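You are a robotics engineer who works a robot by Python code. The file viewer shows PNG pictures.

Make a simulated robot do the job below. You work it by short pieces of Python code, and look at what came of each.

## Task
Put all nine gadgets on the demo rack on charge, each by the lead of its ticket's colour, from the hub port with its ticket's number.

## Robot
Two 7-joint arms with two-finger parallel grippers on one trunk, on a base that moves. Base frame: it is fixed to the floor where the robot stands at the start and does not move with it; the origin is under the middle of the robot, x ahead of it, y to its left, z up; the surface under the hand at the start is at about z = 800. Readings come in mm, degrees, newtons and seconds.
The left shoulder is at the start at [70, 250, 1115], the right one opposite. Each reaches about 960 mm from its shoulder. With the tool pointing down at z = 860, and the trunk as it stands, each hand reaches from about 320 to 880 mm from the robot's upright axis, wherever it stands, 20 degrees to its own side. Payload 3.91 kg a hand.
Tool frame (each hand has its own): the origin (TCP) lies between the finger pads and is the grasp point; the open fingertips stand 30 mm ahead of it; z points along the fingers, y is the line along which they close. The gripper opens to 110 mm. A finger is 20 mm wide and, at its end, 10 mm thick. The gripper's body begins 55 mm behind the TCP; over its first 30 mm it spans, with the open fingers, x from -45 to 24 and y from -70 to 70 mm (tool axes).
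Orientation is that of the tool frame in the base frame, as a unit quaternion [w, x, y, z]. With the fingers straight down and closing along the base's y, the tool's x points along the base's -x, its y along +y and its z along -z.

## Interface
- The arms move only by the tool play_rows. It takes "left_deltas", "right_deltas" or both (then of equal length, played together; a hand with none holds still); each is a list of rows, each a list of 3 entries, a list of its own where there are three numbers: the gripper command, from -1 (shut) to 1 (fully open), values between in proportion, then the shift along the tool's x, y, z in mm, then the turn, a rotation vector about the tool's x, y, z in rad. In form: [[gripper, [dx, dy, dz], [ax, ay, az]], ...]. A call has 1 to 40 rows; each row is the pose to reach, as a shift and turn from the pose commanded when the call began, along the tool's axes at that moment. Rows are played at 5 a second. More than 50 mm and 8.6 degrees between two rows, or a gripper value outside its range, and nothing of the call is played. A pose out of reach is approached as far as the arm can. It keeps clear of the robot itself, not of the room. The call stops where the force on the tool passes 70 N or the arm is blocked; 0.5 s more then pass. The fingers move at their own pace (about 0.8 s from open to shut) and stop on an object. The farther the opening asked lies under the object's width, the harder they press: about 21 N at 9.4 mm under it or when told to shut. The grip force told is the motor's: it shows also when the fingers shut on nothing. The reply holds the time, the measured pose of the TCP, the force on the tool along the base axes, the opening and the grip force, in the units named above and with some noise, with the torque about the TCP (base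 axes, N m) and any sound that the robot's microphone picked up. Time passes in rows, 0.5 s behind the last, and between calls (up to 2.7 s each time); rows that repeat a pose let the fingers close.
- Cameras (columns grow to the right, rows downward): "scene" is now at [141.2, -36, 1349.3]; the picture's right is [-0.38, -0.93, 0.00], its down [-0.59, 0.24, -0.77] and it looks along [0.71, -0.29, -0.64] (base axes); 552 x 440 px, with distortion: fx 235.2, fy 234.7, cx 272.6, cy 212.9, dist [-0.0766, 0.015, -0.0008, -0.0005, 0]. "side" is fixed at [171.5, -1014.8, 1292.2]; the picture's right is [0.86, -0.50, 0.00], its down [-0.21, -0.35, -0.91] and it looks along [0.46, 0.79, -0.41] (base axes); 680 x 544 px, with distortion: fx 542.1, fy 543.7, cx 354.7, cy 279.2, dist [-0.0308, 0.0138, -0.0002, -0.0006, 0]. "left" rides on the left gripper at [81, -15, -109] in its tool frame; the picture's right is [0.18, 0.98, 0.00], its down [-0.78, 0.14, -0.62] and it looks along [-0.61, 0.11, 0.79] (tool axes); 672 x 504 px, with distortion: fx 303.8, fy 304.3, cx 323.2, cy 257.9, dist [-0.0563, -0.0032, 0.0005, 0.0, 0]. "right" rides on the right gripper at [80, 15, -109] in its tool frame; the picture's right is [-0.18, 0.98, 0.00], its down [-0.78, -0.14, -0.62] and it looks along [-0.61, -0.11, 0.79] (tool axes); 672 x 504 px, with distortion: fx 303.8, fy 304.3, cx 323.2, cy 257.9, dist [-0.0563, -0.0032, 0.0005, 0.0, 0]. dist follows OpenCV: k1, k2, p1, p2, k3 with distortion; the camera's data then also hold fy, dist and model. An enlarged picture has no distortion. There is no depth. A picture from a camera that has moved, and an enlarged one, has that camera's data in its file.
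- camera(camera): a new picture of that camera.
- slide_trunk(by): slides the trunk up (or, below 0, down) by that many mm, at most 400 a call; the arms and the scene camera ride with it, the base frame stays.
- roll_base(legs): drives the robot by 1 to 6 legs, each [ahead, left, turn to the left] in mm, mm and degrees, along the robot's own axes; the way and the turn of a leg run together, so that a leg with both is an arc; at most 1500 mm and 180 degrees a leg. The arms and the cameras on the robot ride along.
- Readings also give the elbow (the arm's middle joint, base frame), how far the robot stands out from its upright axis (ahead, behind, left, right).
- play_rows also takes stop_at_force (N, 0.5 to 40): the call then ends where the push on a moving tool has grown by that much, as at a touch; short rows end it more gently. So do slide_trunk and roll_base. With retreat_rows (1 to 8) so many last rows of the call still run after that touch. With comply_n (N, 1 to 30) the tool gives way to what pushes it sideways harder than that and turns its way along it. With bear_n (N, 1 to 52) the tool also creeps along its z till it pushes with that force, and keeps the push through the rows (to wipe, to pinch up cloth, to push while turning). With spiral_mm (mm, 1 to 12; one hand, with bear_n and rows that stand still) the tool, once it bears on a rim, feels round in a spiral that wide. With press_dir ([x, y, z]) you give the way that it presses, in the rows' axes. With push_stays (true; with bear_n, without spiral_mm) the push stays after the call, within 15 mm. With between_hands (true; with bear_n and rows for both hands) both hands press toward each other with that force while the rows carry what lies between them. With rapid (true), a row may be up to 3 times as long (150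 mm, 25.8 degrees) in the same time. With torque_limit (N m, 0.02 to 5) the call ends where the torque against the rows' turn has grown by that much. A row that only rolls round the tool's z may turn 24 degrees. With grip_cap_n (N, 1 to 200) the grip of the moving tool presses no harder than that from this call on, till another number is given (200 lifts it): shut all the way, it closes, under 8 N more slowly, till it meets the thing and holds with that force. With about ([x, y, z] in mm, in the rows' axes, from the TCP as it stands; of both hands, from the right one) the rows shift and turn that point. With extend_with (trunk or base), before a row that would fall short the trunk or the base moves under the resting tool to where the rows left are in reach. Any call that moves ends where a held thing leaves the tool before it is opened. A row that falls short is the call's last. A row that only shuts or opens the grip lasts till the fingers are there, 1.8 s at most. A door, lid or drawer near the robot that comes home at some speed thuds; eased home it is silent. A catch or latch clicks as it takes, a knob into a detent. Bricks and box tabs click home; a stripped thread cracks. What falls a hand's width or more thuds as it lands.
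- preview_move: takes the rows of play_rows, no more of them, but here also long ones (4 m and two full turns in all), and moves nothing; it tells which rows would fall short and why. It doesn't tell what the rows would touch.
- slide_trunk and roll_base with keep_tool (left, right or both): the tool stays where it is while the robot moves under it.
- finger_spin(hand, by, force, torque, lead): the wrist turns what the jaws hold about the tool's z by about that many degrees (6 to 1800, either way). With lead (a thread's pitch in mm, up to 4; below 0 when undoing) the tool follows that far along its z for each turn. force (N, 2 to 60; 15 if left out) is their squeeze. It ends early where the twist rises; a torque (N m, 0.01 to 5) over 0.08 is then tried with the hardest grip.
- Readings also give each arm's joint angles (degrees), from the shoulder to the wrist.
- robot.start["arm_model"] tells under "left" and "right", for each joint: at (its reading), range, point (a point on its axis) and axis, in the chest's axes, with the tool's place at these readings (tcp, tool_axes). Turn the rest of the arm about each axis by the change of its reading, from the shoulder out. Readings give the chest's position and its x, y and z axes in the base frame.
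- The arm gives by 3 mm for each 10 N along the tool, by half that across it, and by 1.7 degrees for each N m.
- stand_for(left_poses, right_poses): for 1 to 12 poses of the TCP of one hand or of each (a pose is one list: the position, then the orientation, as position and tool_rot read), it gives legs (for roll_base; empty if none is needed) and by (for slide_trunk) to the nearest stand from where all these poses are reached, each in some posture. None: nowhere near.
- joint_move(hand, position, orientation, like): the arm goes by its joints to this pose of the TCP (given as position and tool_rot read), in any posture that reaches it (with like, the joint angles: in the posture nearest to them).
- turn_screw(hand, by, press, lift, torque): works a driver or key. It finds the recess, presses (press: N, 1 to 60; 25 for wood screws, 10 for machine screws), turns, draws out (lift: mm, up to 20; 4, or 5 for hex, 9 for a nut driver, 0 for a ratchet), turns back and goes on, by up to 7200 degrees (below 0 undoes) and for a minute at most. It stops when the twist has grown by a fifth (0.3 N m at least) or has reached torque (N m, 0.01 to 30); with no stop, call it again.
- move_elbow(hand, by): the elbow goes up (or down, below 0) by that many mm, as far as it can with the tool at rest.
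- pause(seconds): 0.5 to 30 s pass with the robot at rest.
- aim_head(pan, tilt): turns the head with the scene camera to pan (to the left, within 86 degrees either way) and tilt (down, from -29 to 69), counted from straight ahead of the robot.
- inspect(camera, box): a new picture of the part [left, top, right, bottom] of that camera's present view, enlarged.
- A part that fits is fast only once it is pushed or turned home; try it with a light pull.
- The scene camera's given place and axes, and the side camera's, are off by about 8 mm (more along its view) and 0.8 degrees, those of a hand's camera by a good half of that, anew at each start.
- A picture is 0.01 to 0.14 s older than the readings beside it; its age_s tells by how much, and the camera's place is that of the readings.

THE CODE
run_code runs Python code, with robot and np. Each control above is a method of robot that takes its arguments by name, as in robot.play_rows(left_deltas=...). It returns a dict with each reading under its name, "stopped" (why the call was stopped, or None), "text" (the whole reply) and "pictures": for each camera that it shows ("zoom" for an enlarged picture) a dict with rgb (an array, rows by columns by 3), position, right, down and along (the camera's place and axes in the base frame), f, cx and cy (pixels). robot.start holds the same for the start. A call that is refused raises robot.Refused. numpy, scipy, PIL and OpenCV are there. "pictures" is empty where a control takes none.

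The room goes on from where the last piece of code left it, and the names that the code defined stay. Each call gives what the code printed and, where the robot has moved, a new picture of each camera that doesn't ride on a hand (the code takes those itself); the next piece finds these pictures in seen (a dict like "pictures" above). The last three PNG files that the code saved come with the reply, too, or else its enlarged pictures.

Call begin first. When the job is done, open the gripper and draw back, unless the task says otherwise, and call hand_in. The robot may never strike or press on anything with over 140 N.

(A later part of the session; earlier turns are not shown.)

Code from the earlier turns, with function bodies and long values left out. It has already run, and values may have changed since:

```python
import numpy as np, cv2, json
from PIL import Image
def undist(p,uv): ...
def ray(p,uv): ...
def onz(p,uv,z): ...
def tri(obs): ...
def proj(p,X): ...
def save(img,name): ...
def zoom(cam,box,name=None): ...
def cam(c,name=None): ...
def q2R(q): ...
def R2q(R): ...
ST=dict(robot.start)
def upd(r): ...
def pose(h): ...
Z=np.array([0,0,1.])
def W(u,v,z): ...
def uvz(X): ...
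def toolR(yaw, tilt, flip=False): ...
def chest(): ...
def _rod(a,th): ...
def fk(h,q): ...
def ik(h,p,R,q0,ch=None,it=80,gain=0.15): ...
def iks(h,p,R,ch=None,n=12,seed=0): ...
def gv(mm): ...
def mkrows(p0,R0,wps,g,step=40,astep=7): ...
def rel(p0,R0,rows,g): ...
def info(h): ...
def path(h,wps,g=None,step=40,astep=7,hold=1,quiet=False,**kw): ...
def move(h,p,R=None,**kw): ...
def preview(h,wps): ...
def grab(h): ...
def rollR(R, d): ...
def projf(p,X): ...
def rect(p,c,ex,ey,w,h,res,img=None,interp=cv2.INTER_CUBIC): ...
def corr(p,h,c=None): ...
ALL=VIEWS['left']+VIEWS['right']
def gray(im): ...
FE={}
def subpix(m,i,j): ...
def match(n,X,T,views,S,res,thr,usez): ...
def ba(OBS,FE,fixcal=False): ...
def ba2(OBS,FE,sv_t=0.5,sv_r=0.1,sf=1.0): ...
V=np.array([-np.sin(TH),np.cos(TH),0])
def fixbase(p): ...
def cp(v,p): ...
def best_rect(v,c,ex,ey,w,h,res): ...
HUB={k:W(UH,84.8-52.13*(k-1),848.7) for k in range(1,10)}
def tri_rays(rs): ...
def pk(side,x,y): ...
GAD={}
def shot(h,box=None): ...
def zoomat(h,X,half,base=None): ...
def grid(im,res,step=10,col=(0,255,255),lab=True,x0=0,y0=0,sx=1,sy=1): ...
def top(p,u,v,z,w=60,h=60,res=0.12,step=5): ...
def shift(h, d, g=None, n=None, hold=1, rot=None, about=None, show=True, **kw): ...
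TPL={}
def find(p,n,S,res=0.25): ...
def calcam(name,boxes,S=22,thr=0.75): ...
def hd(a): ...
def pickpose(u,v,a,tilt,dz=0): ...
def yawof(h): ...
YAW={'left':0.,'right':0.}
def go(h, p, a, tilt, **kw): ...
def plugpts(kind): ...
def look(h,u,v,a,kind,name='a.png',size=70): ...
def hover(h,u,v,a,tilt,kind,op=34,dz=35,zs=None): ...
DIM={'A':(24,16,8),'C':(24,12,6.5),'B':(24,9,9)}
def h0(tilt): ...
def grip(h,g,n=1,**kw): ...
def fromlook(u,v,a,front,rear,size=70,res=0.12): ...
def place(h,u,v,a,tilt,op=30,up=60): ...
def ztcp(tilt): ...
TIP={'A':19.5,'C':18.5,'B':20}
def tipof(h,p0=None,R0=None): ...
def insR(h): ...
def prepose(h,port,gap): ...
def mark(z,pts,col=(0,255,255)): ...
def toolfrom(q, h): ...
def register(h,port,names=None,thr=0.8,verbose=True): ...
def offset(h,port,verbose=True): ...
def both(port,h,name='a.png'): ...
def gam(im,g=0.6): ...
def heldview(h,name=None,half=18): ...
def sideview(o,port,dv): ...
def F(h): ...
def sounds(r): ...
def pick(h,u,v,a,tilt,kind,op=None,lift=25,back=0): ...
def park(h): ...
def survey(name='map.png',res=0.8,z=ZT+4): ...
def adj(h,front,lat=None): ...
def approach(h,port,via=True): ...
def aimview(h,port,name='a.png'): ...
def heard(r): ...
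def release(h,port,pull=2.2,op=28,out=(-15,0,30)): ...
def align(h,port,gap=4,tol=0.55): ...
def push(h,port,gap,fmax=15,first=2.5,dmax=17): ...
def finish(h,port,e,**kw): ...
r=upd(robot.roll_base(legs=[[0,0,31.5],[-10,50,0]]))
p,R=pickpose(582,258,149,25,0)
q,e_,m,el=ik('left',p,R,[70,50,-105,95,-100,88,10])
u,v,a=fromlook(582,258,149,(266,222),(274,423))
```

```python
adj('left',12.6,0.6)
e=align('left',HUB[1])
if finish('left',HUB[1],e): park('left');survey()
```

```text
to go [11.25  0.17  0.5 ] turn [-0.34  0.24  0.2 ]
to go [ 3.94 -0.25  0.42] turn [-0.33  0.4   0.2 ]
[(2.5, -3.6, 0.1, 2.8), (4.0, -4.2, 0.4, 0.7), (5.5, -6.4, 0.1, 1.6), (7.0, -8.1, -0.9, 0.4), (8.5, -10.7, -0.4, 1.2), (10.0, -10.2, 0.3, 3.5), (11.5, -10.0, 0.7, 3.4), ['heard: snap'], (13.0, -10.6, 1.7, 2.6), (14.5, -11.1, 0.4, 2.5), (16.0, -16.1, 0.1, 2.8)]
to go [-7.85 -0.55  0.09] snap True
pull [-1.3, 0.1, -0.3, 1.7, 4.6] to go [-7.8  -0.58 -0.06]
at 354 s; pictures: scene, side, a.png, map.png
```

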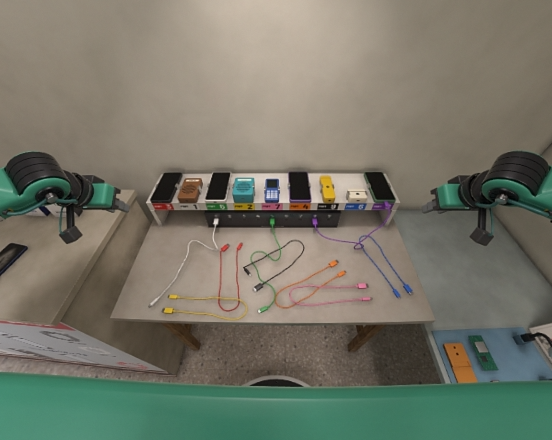

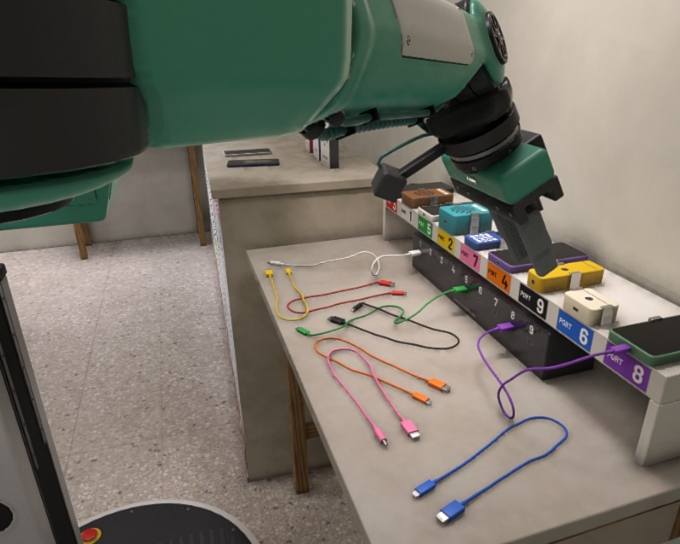

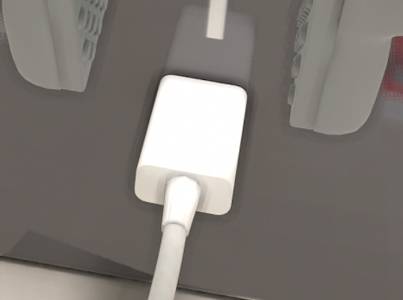

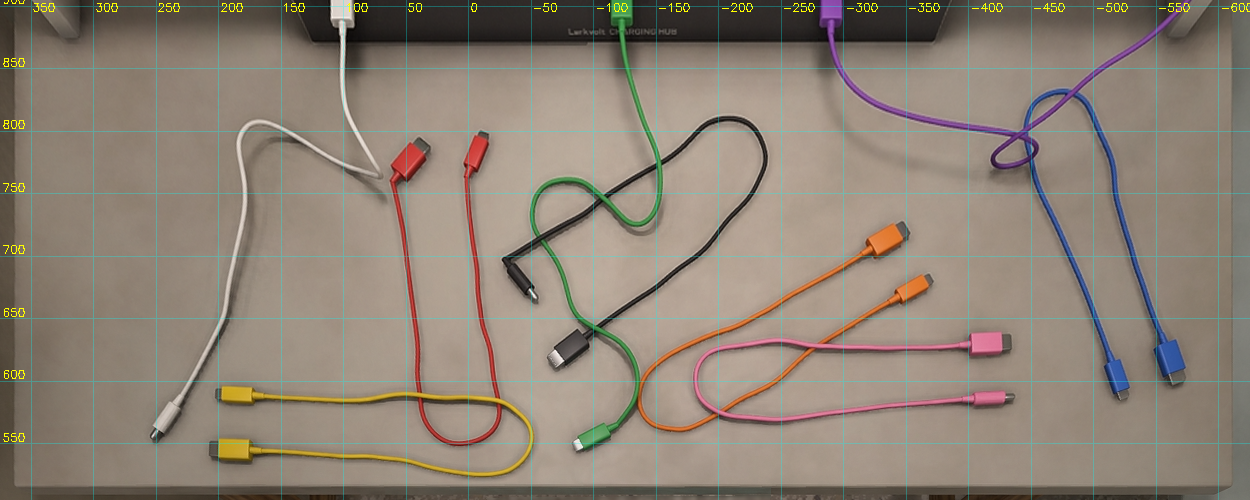

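```python
z=hover('left',570,241,146,20,'B',op=28,zs=120)
```

```text
left uvz [579.36 235.82 866.2 ] yaw 146.2 tilt 20.2 roll 0.0 F [ 0.54 -0.6  -0.9 ] open 28.3 gF 0.1 q [66, 63, -99, 111, -106, 85, 18] t 362.7 err 1.2
at 363 s; pictures: scene, side, a.png
```

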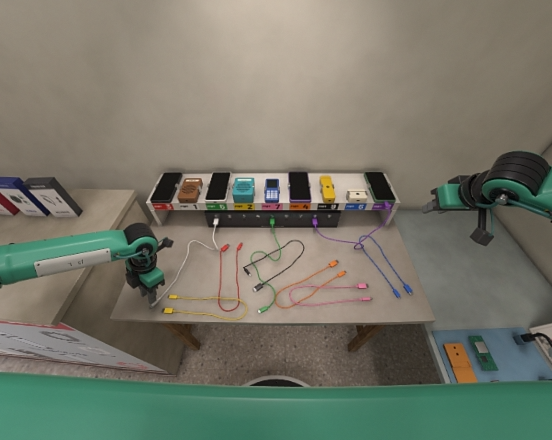

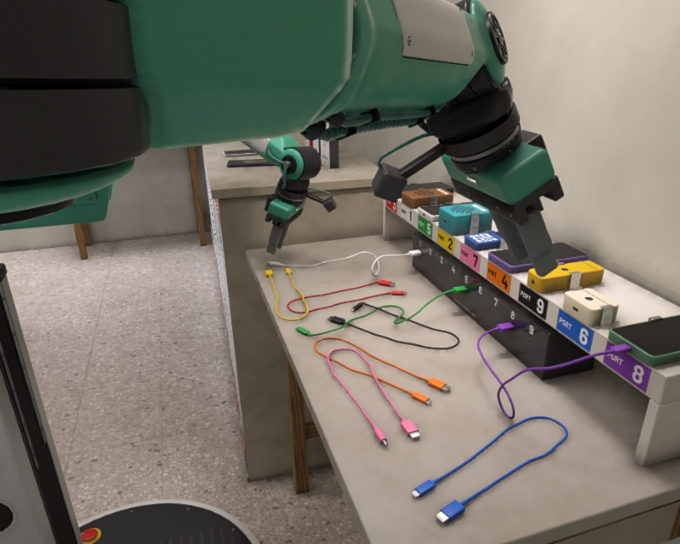

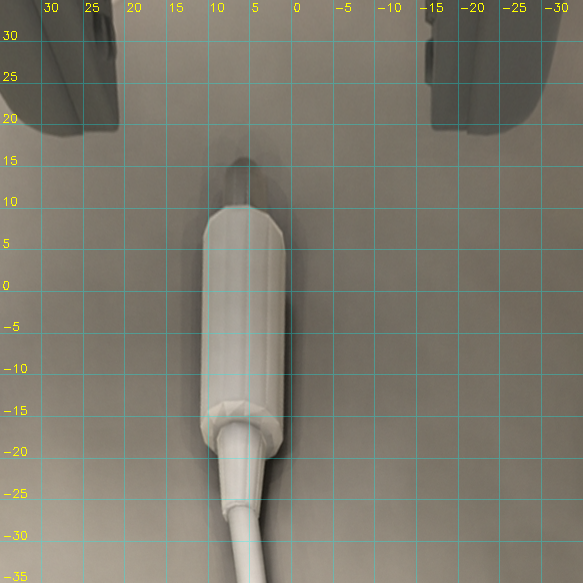

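```python
DIM['B']=(24,10.2,10.2);TIP['B']=20
u,v,a=fromlook(570,241,146,(238,214),(236,410))
if pick('left',u,v,a,15,'B',op=26,back=1):
    heldview('left','b.png')
    go('left',W(620,230,940),110,15,step=20,quiet=True)
    go('left',W(750,190,1000),0,15,step=20)
    approach('left',GAD[2]);aimview('left',GAD[2])
```

```text
plug [568.47 234.22] 145.4 len 23.5
touch dz 1.6
left uvz [573.18 230.23 831.1 ] yaw 145.4 tilt 14.9 roll -0.1 F [-0.81 -0.99  1.4 ] open 8.9 gF 20.7 q [63, 63, -100, 110, -111, 77, 19] t 369.0
left uvz [ 750.83  189.22 1000.8 ] yaw -0.3 tilt 15.4 roll -0.1 F [ 0.02  0.41 -0.4 ] open 8.9 gF 21.1 q [85, 61, -99, 109, -110, 68, -127] t 376.4 err 1.4
left uvz [833.02 170.13 973.7 ] yaw 0.3 tilt 14.9 roll -0.1 F [ 0.61  0.03 -0.8 ] open 8.9 gF 21.0 q [82, 50, -98, 92, -107, 66, -133] t 379.0 err 1.0
reg ['t1', 't2', 't3'] [ 0.12  0.38  0.78 -0.09  0.02  0.01] 0.11
at 379 s; pictures: scene, side, b.png, a.png
```

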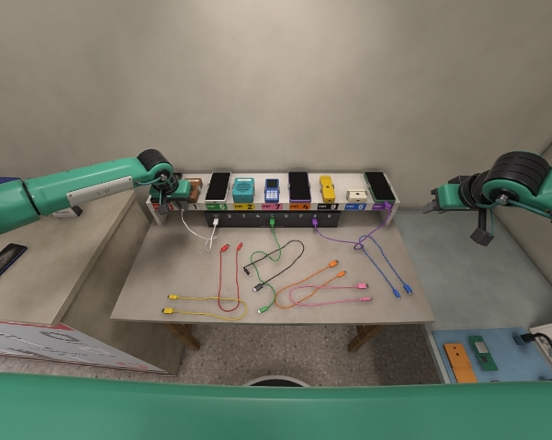

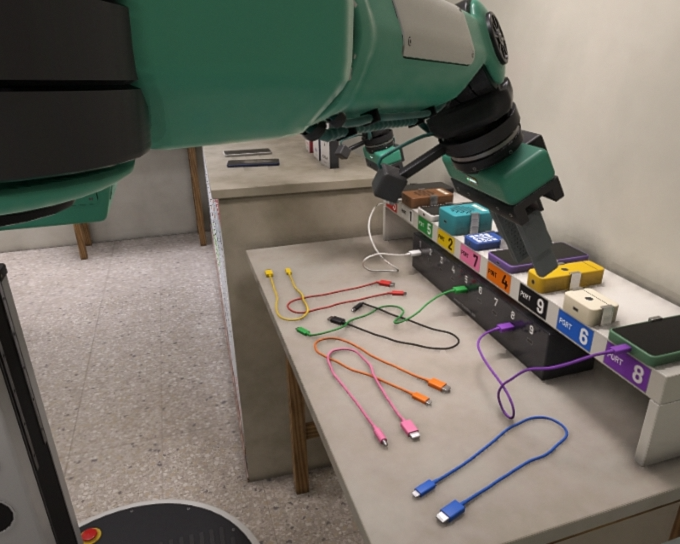

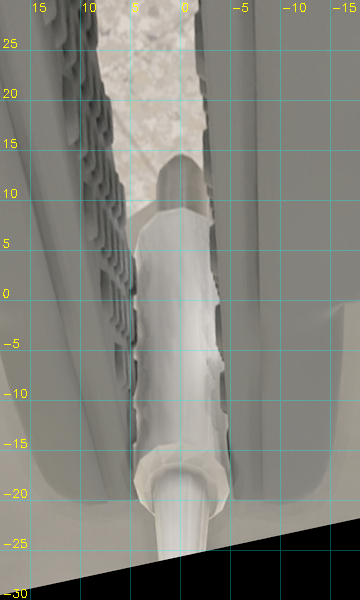

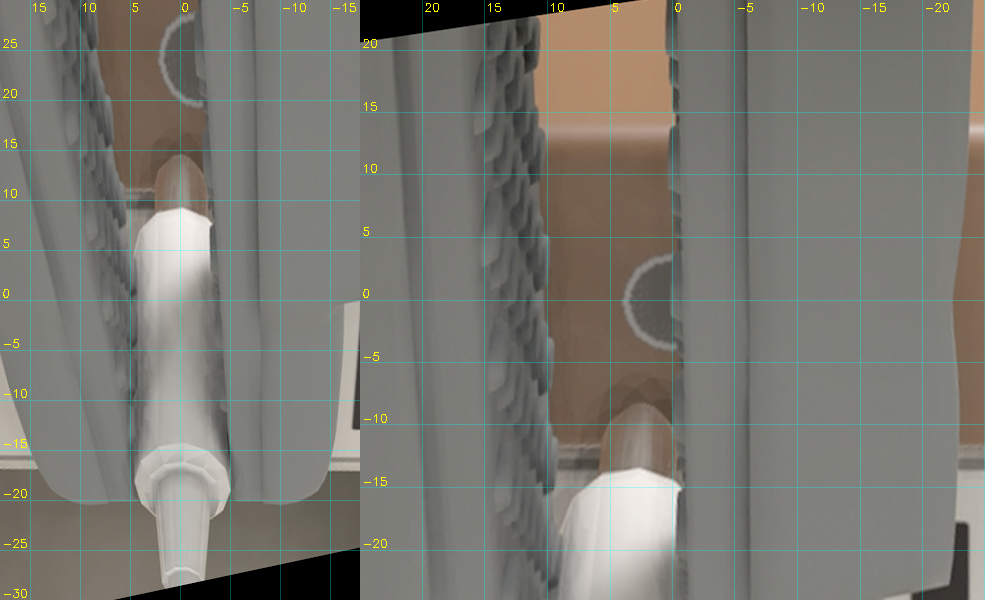

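```python
adj('left',9.2,0.5)
e=align('left',GAD[2])
if finish('left',GAD[2],e,fmax=14): park('left');survey()
```

```text
to go [12.56 -1.81  0.65] turn [ 0.03 -0.14 -0.35]
to go [ 4.04 -0.03 -0.24] turn [ 0.01 -0.18 -0.34]
[(2.5, -3.2, 1.0, -1.1), (4.0, -5.5, -0.3, -1.9), (5.5, -6.8, 1.2, -1.8), (7.0, -9.2, 1.0, -1.5), (8.5, -10.0, 1.0, -1.6), (10.0, -7.7, 0.6, -1.5), (11.5, -7.2, 0.3, -1.5), ['heard: snap'], (13.0, -12.8, 0.5, -0.5), (13.8, -12.9, 2.1, -0.7), (14.6, -15.7, 0.9, 0.1)]
to go [-8.78 -0.36  0.8 ] snap True
pull [-1.9, 2.4] to go [-8.71 -0.39  0.69]
at 397 s; pictures: scene, side, a.png, map.png
```

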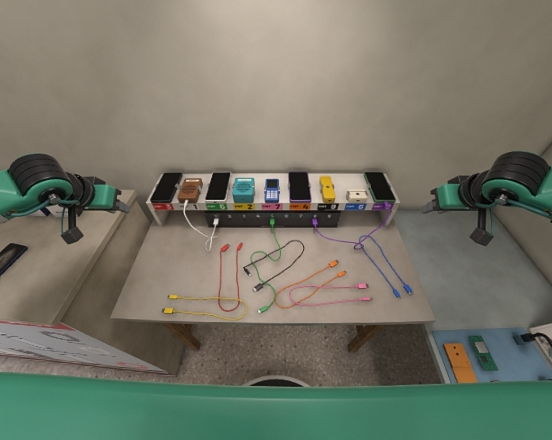

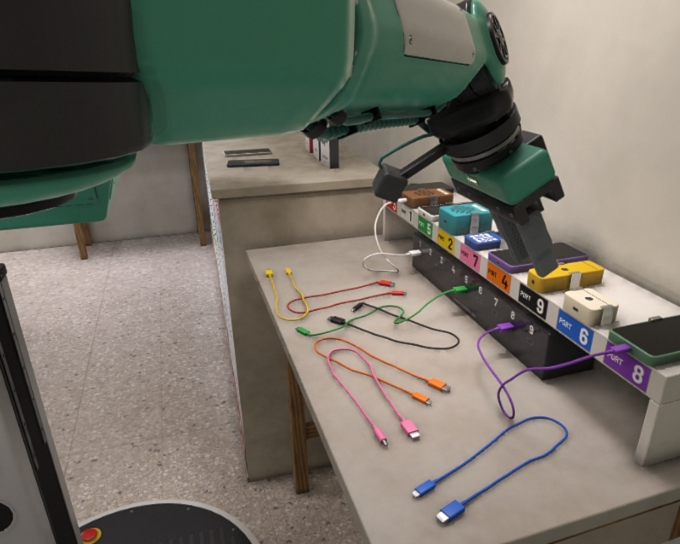

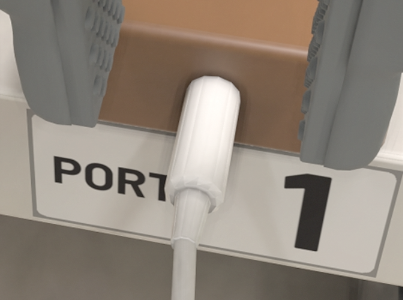

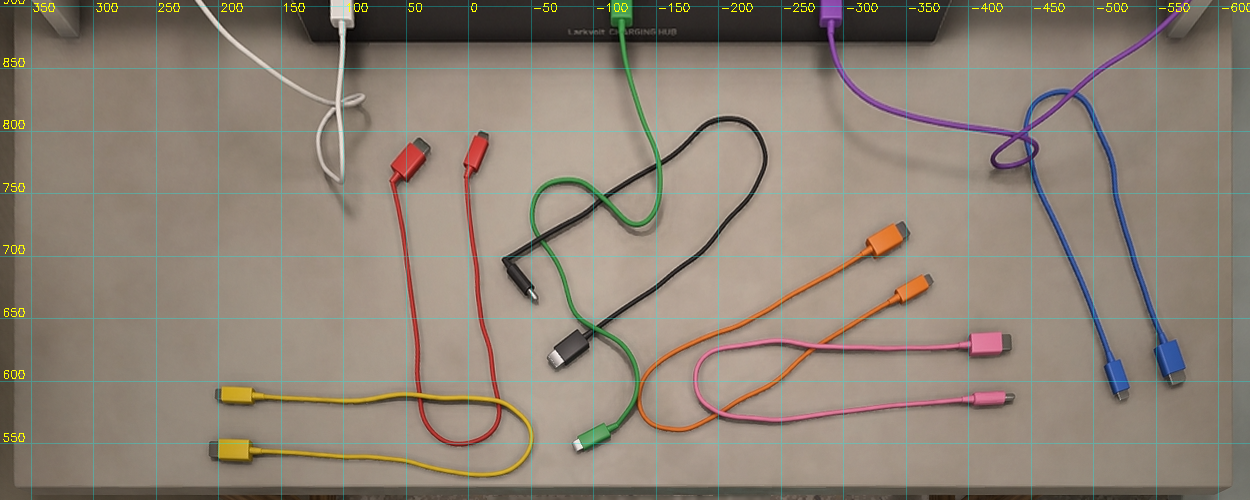

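```python
z=hover('right',783,-7,-18,15,'C',op=28,zs=100)
p,R=pickpose(650,110,-225,15,0);q,e_,m,el=ik('right',p,R,[47,0,-71,90,-117,95,120]);print(q.round(),e_,m,uvz(el))
```

```text
right uvz [778.97  -7.19 864.1 ] yaw -17.9 tilt 15.1 roll 0.1 F [-0.1  -0.02 -0.7 ] open 28.2 gF 0.0 q [74, -7, -106, 63, -115, 72, -83] t 402.2 err 4.7
[  61.  -15.  -94.   55. -102.   71.  114.] 3.630941799795435e-13 8.365830438859005 [ 567.22 -268.07 1104.74]
at 402 s; pictures: scene, side, a.png
```

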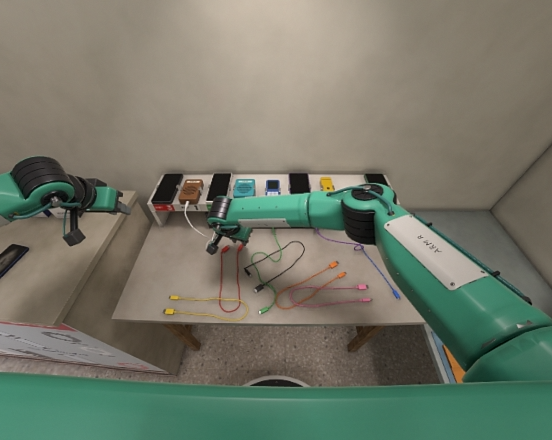

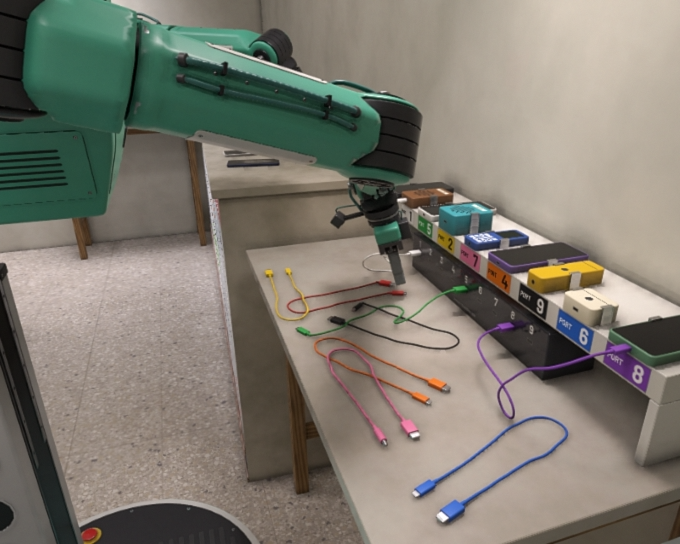

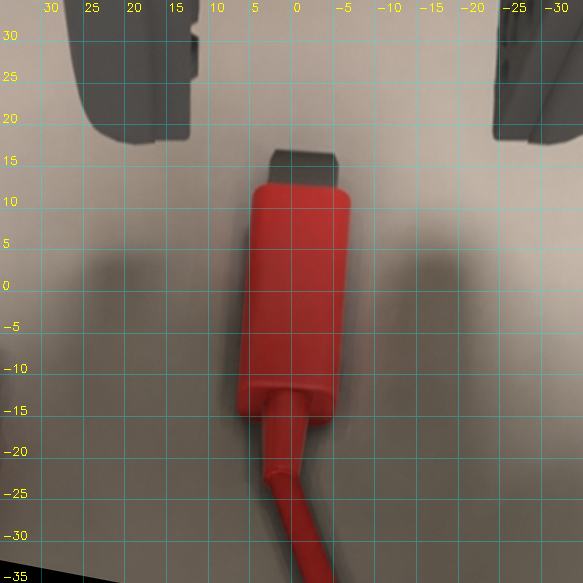

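```python
u,v,a=fromlook(783,-7,-18,(302,186),(287,387))
if pick('right',u,v,a,15,'C',op=26):
    go('right',W(720,0,950),-40,15,step=20,quiet=True)
    go('right',W(660,90,960),-200,12,step=20)
    p,R=pickpose(650,130,-225,12,60);go('right',p,-225,12,step=20)
    place('right',650,130,-225,15,op=28,up=90)
    park('right');survey()
```

```text
plug [783.38  -7.57] -22.3 len 24.2
touch dz 0.0
right uvz [774.81  -3.47 831.9 ] yaw -22.3 tilt 15.1 roll 0.2 F [-0.12  0.08 -0.3 ] open 11.1 gF 20.4 q [70, -9, -107, 58, -116, 70, -80] t 408.6
right uvz [659.69  90.54 960.5 ] yaw 160.2 tilt 11.8 roll -0.1 F [ 0.37  0.18 -0.2 ] open 11.2 gF 21.1 q [65, -13, -80, 66, -107, 92, 96] t 417.7 err 0.8
right uvz [654.05 125.12 891.7 ] yaw 135.1 tilt 12.2 roll 0.1 F [ 0.58  0.63 -0.8 ] open 11.2 gF 20.9 q [59, -17, -82, 59, -114, 83, 118] t 419.0 err 1.2
right uvz [655.4  126.02 831.6 ] yaw 134.7 tilt 14.7 roll -0.1 F [-0.19 -0.55  0.6 ] open 11.2 gF 20.7 q [55, -18, -83, 51, -114, 76, 112] t 422.2 | stopped in row 9 (right hand): the force on the tool changed by as much as was asked; the commanded pose now lies on the row's line, as far along as the tool got
right uvz [656.68 124.76 923.  ] yaw 134.7 tilt 14.7 roll -0.1 F [-0.14  0.69 -0.4 ] open 28.0 gF 0.1 q [61, -16, -80, 62, -111, 84, 119] t 424.7 | None
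at 434 s; pictures: scene, side, map.png
```

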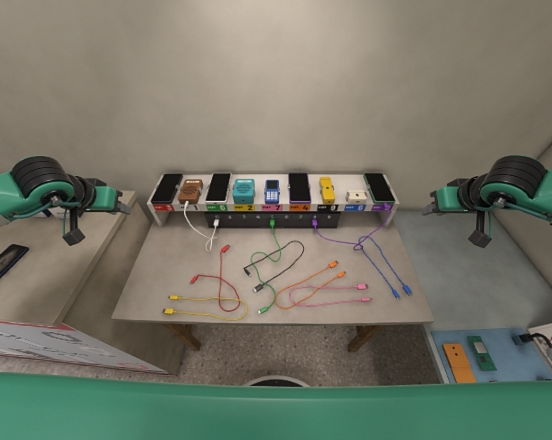

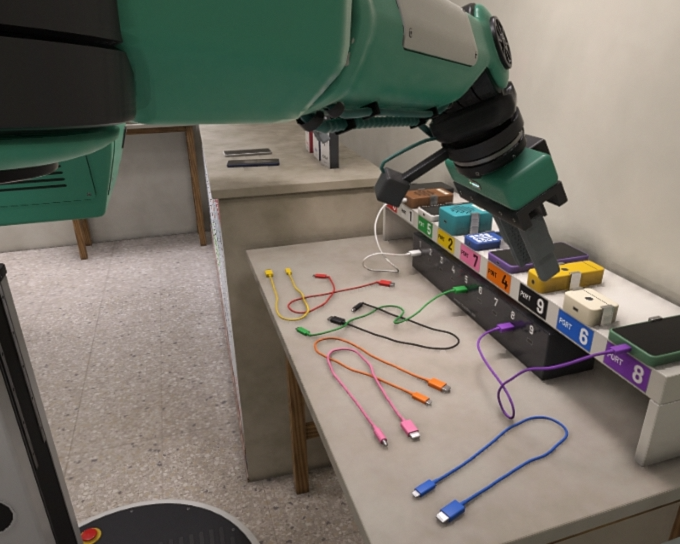

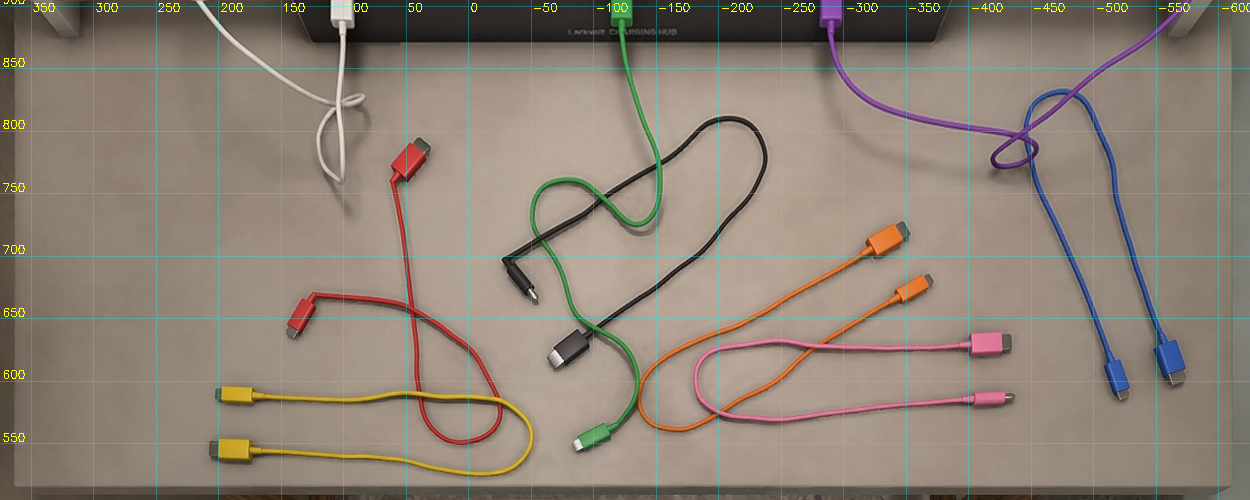

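```python
def rake(h,u0,v0,u1,v1,a=0,tilt=15):
    f,l=hd(a);t=np.radians(tilt);off=30*np.sin(t)
    p=W(u0,v0,ztcp(tilt))-f*off
    go(h,p+Z*120,a,tilt,g=gv(2),quiet=True);move(h,p+Z*25,quiet=True,step=15)
    r=shift(h,(0,0,-29),n=14,hold=0,stop_at_force=4.5,show=False);print('dz',pose(h)[0][2]-ztcp(tilt),r['stopped'])
    shift(h,(0,0,0.8),hold=0,show=False)
    shift(h,(u1-u0,v1-v0,0),n=10,stop_at_force=8);d=np.array([u1-u0,v1-v0]);d=d/np.linalg.norm(d)
    shift(h,(-3*d[0],-3*d[1],45),n=3,show=False)
rake('left',742,76,738,26)
z=hover('left',775,25,0,25,'A',op=34,zs=15)
```

```text
dz 1.408269374477527 stopped in row 14 (left hand): the force on the tool changed by as much as was asked; the commanded pose now lies on the row's line, as far along as the tool got
left uvz [730.02  25.84 832.5 ] yaw 0.1 tilt 15.1 roll -0.1 F [-0.13 -0.33 -0.4 ] open 0.2 gF 16.9 q [69, 38, -104, 100, -129, 63, -104] t 443.6 | None
left uvz [763.35  24.78 866.6 ] yaw 0.1 tilt 24.9 roll -0.1 F [ 0.04 -0.2  -0.2 ] open 33.8 gF 0.0 q [70, 38, -102, 102, -138, 63, -100] t 446.5 err 1.5
at 447 s; pictures: scene, side, a.png
```

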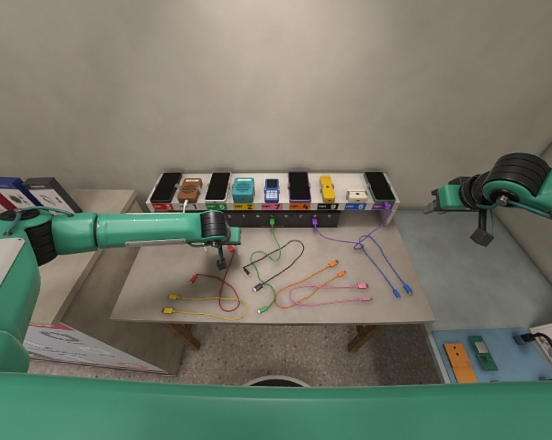

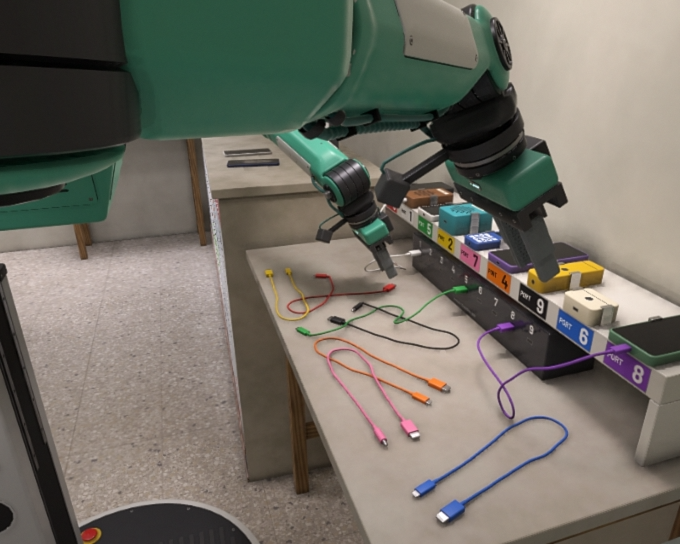

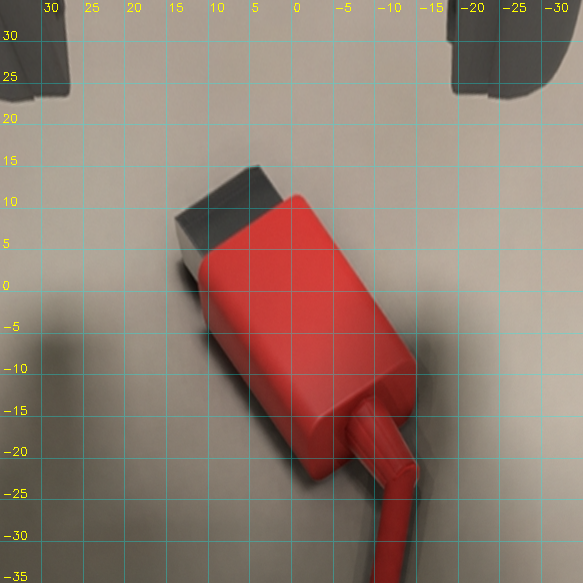

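```python
u,v,a=fromlook(775,25,0,(251,224),(364,389))
p,R=pickpose(u,v,a,25,35);go('left',p,a,25,quiet=True)
if pick('left',u,v,a,25,'A',op=32,back=1):
    go('left',W(770,0,900),10,25,step=20,quiet=True)
    approach('left',HUB[3]);aimview('left',HUB[3])
```

```text
plug [773.14  23.02] 34.4 len 24.0
touch dz 0.9
left uvz [762.84  14.55 831.3 ] yaw 34.1 tilt 25.0 roll 0.2 F [ 0.79 -0.35 -0.1 ] open 15.2 gF 21.5 q [64, 30, -98, 94, -140, 79, -70] t 454.2
left uvz [831.71 -19.91 874.7 ] yaw 0.0 tilt 25.1 roll 0.1 F [-0.56 -0.73  0.2 ] open 15.2 gF 21.2 q [72, 29, -100, 89, -132, 63, -106] t 459.6 err 2.9
reg ['h1', 'h2', 'h3', 'h4', 'h5', 'p2', 'p4'] [-0.49 -0.84  0.23  0.05  0.12  0.03] 0.1
at 460 s; pictures: scene, side, a.png
```

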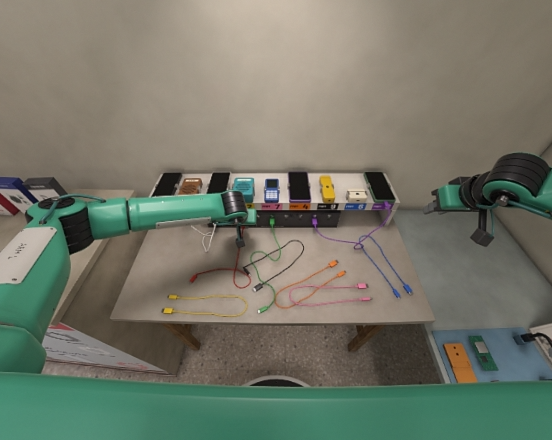

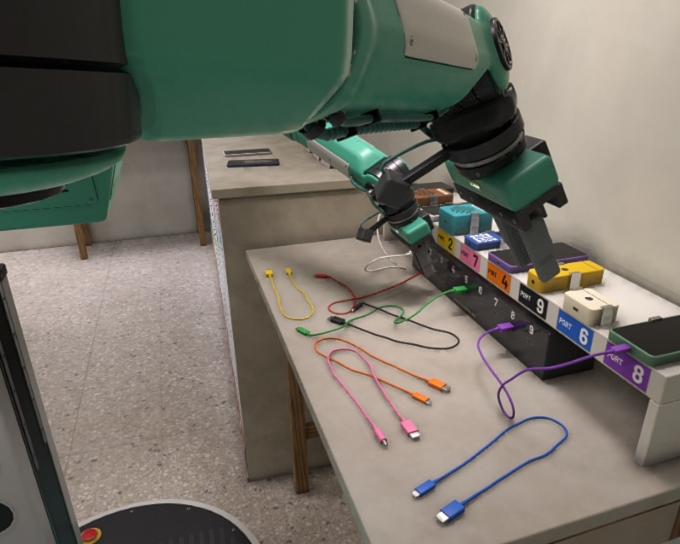

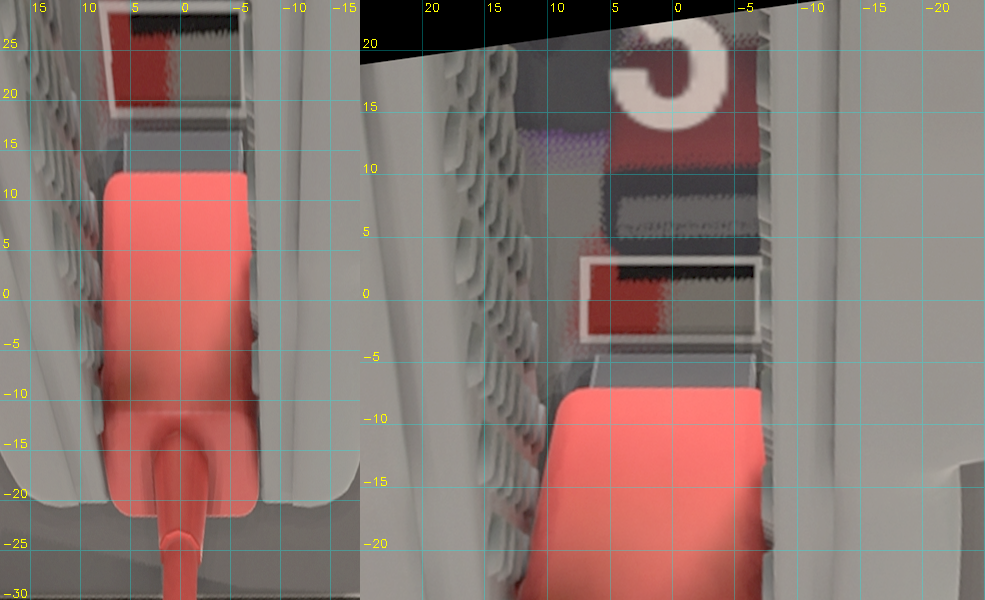

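```python
adj('left',12.8,0.0)
e=align('left',HUB[3])
if finish('left',HUB[3],e): park('left');survey()
```

```text
to go [8.54 0.65 1.01] turn [-0.11  0.09  0.05]
to go [ 4.21  0.32 -0.71] turn [-0.12  0.1   0.09]
to go [ 4.38  0.14 -0.53] turn [-0.12  0.09  0.06]
[(2.5, -4.2, 1.3, -0.5), (4.0, -8.1, 0.3, 0.9), (5.5, -9.0, 1.8, 0.9), (7.0, -10.9, 2.9, 0.0), (8.5, -12.8, 2.7, 1.3), (9.3, -14.9, 2.3, 1.7), (10.1, -10.3, 2.7, 1.2), ['heard: snap'], (11.6, -10.3, 2.3, 1.0), (13.1, -15.4, 2.6, 1.5)]
to go [-7.99  0.28 -0.08] snap True
pull [0.9, 1.5, 3.8] to go [-7.96  0.3  -0.19]
at 480 s; pictures: scene, side, a.png, map.png
```

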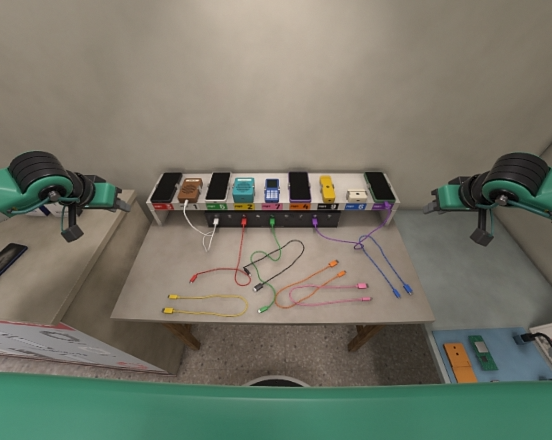

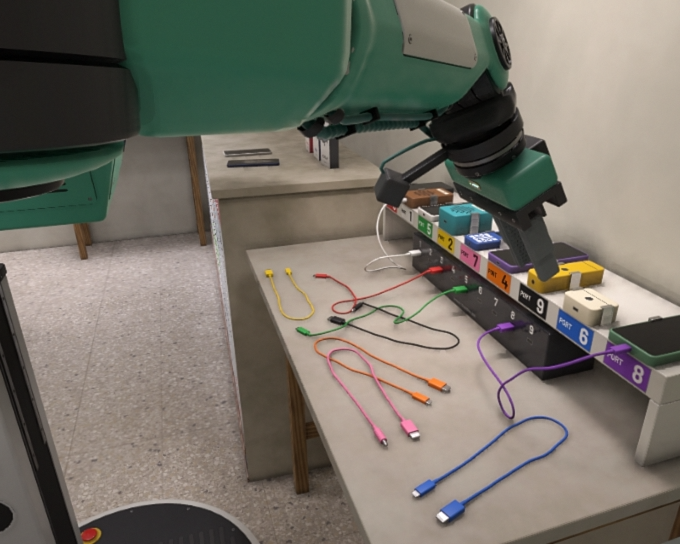

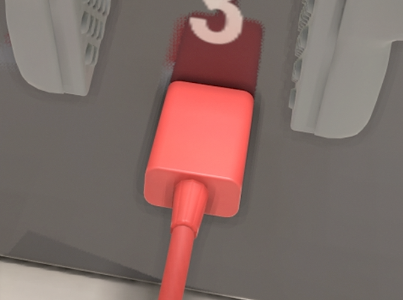

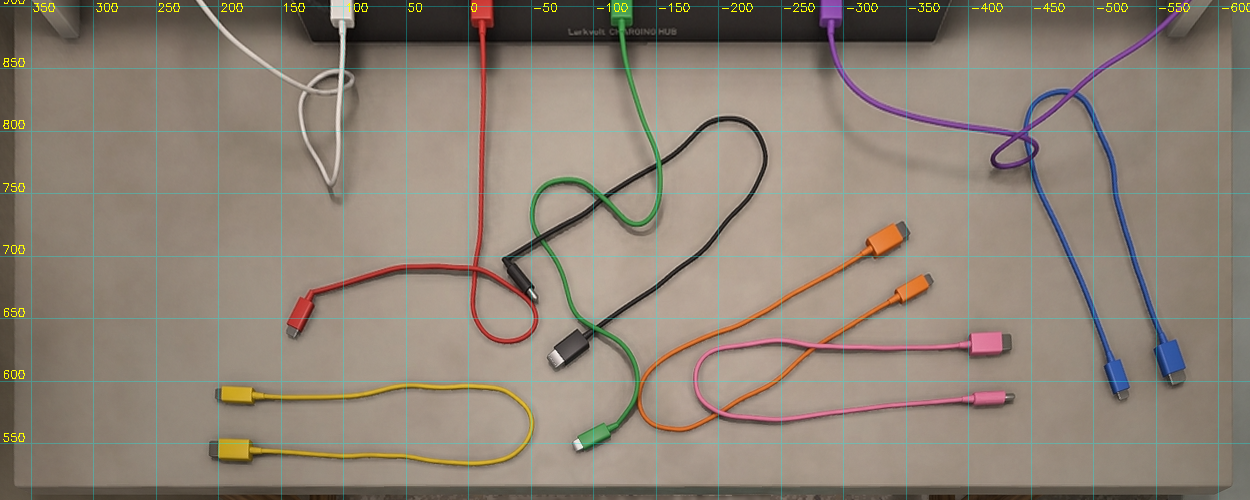

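```python
z=hover('left',653,135,151,15,'C',op=28,zs=120)
```

```text
left uvz [659.42 129.73 865.6 ] yaw 151.0 tilt 15.0 roll -0.1 F [0.29 0.57 0.1 ] open 28.0 gF 0.0 q [64, 48, -91, 101, -105, 87, 27] t 487.5 err 1.5
at 488 s; pictures: scene, side, a.png
```

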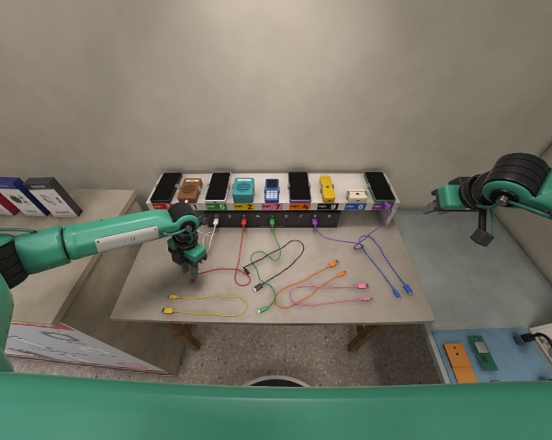

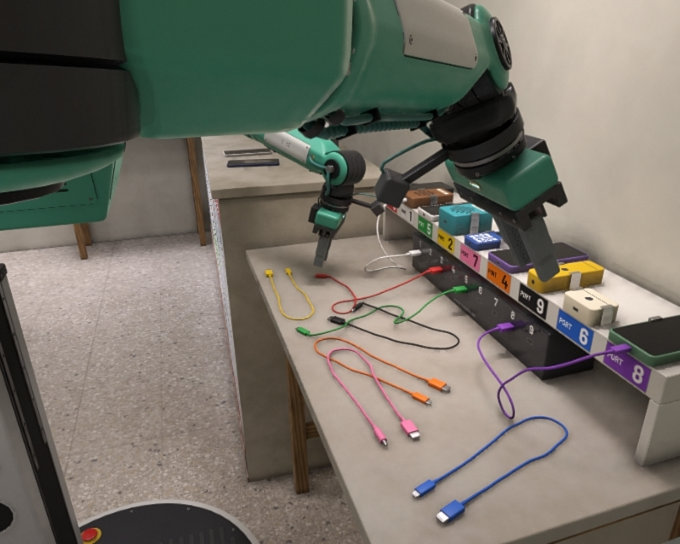

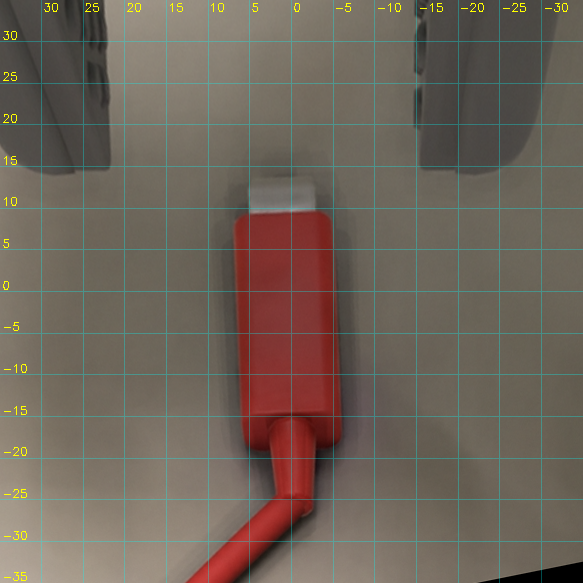

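```python
u,v,a=fromlook(653,135,151,(282,212),(291,413))
if pick('left',u,v,a,15,'C',op=26,back=1.5):
    go('left',W(660,190,960),100,15,step=20,quiet=True)
    go('left',W(740,255,1000),0,15,step=20)
    approach('left',GAD[1]);aimview('left',GAD[1]);print(uvz(ST['left_elbow']))
```

```text
plug [654.99 133.28] 153.6 len 24.1
touch dz 0.3
left uvz [662.36 131.27 830.8 ] yaw 153.6 tilt 14.8 roll -0.1 F [-0.44 -1.32 -0.3 ] open 11.2 gF 20.9 q [61, 46, -91, 97, -107, 84, 27] t 494.1
left uvz [ 740.61  252.37 1000.  ] yaw -0.1 tilt 14.9 roll -0.1 F [-0.06  0.29  0.3 ] open 11.2 gF 20.6 q [80, 68, -94, 108, -108, 68, -136] t 501.7 err 2.7
left uvz [833.81 268.4  969.7 ] yaw -0.0 tilt 15.4 roll -0.0 F [0.15 0.75 0.  ] open 11.2 gF 21.1 q [82, 58, -97, 88, -103, 63, -146] t 504.6 err 1.6
reg [] [0. 0. 0. 0. 0. 0.] 
[ 462.97  436.46 1248.2 ]
at 505 s; pictures: scene, side, a.png
```

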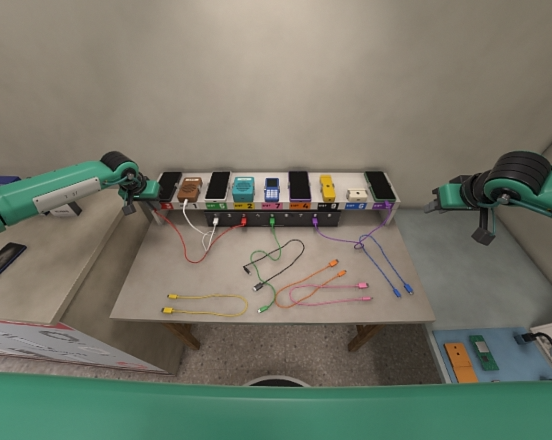

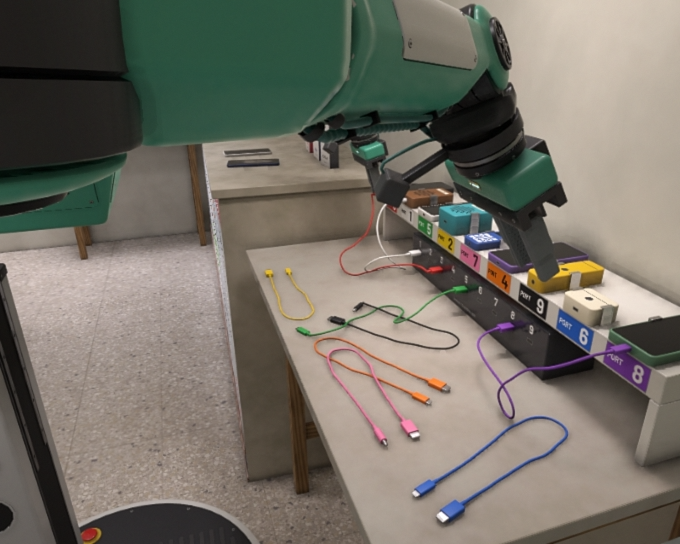

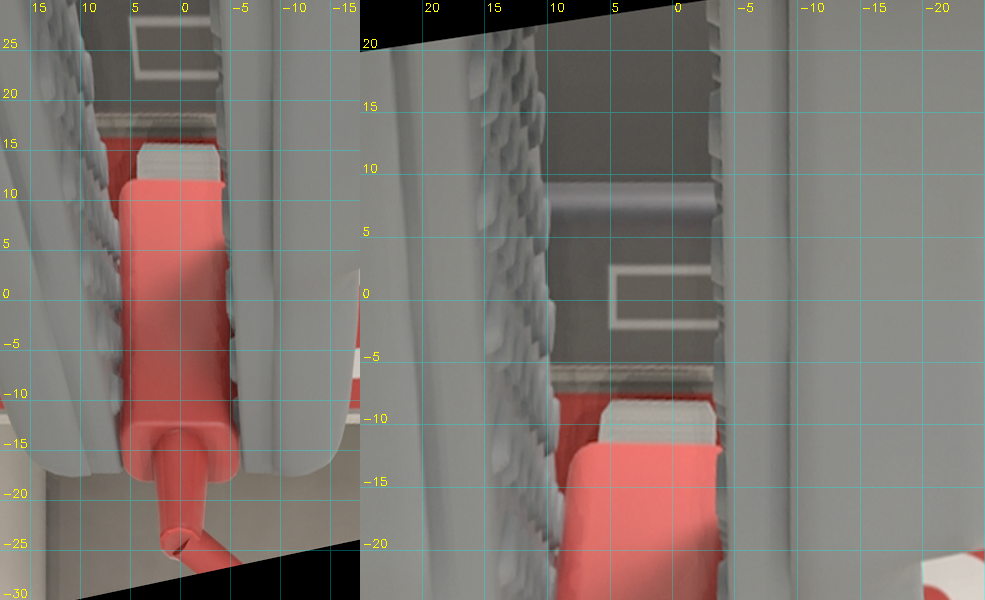

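```python
RV={1:2,2:1,3:1,4:4,5:7,6:7,7:14,8:11,9:12}
ims=[]
for k in range(1,10):
    gv_=uvz(GAD[k])[1];v=ALL[RV[k]]
    for nm,dv,zz,w,hh in[('w',19,916,32,16),('l',35,903,14,12),('r',-35,903,14,12)]:
        n=nm+str(k);FE[n]=W(875.9,gv_+dv,zz);TPL[n]=gray(best_rect(v,FE[n],-V,-Z,w,hh,0.25))
    ims.append(np.hstack([np.pad(TPL[n+str(k)],((0,64-TPL[n+str(k)].shape[0]),(0,4))) for n in'wlr']))
save(np.vstack([np.hstack(ims[i:i+3]) for i in(0,3,6)]).astype(np.uint8),'b.png')
adj('left',12.0,0.4)
print(offset('left',GAD[1]))
```

```text
reg ['l1', 'l2', 'l3', 'r1', 'w2'] [ 0.09 -0.46  1.23  0.06  0.14 -0.03] 0.08
to go [10.54 -0.78  1.35] turn [0.04 0.28 0.06]
(array([10.54, -0.78,  1.35]), array([0.04, 0.28, 0.06]))
at 505 s; pictures: b.png
```

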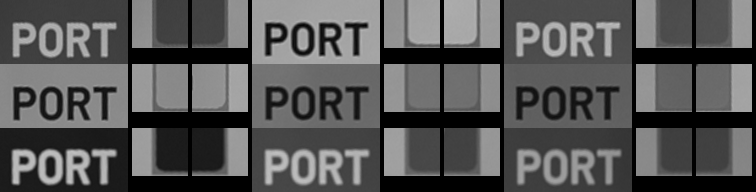

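```python
e=align('left',GAD[1])
if finish('left',GAD[1],e,fmax=14):
    move('left',W(740,260,1060),quiet=True);z=hover('left',545,187,89,25,'A',op=34,zs=150);save(np.array(Image.open('a.png')),'b.png')
    zz=zoomat('scene',GAD[1],60,corr(fixbase(cam('scene')),'scene')) if False else None
```

```text
to go [10.54 -0.78  1.35] turn [0.05 0.28 0.06]
to go [ 3.58 -0.13 -0.06] turn [-0.03  0.23  0.01]
[(2.5, -4.6, -0.3, -2.1), (4.0, -6.3, 0.2, -2.8), (5.5, -8.0, -0.0, -2.0), (7.0, -10.2, -0.3, -1.6), (8.5, -7.9, 0.6, -2.5), ['heard: snap'], (10.0, -10.0, -0.1, -0.6), (11.5, -13.2, 0.1, -1.2), (12.3, -16.4, 0.4, -1.2)]
to go [-6.86 -0.41  0.88] snap True
pull [-0.5, 3.3] to go [-6.86 -0.4   0.89]
left uvz [544.92 175.13 866.5 ] yaw 89.0 tilt 25.2 roll -0.1 F [ 0.55 -0.19 -0.7 ] open 34.0 gF 0.1 q [64, 55, -105, 125, -131, 95, -12] t 525.4 err 1.3
at 525 s; pictures: scene, side, a.png, b.png
```

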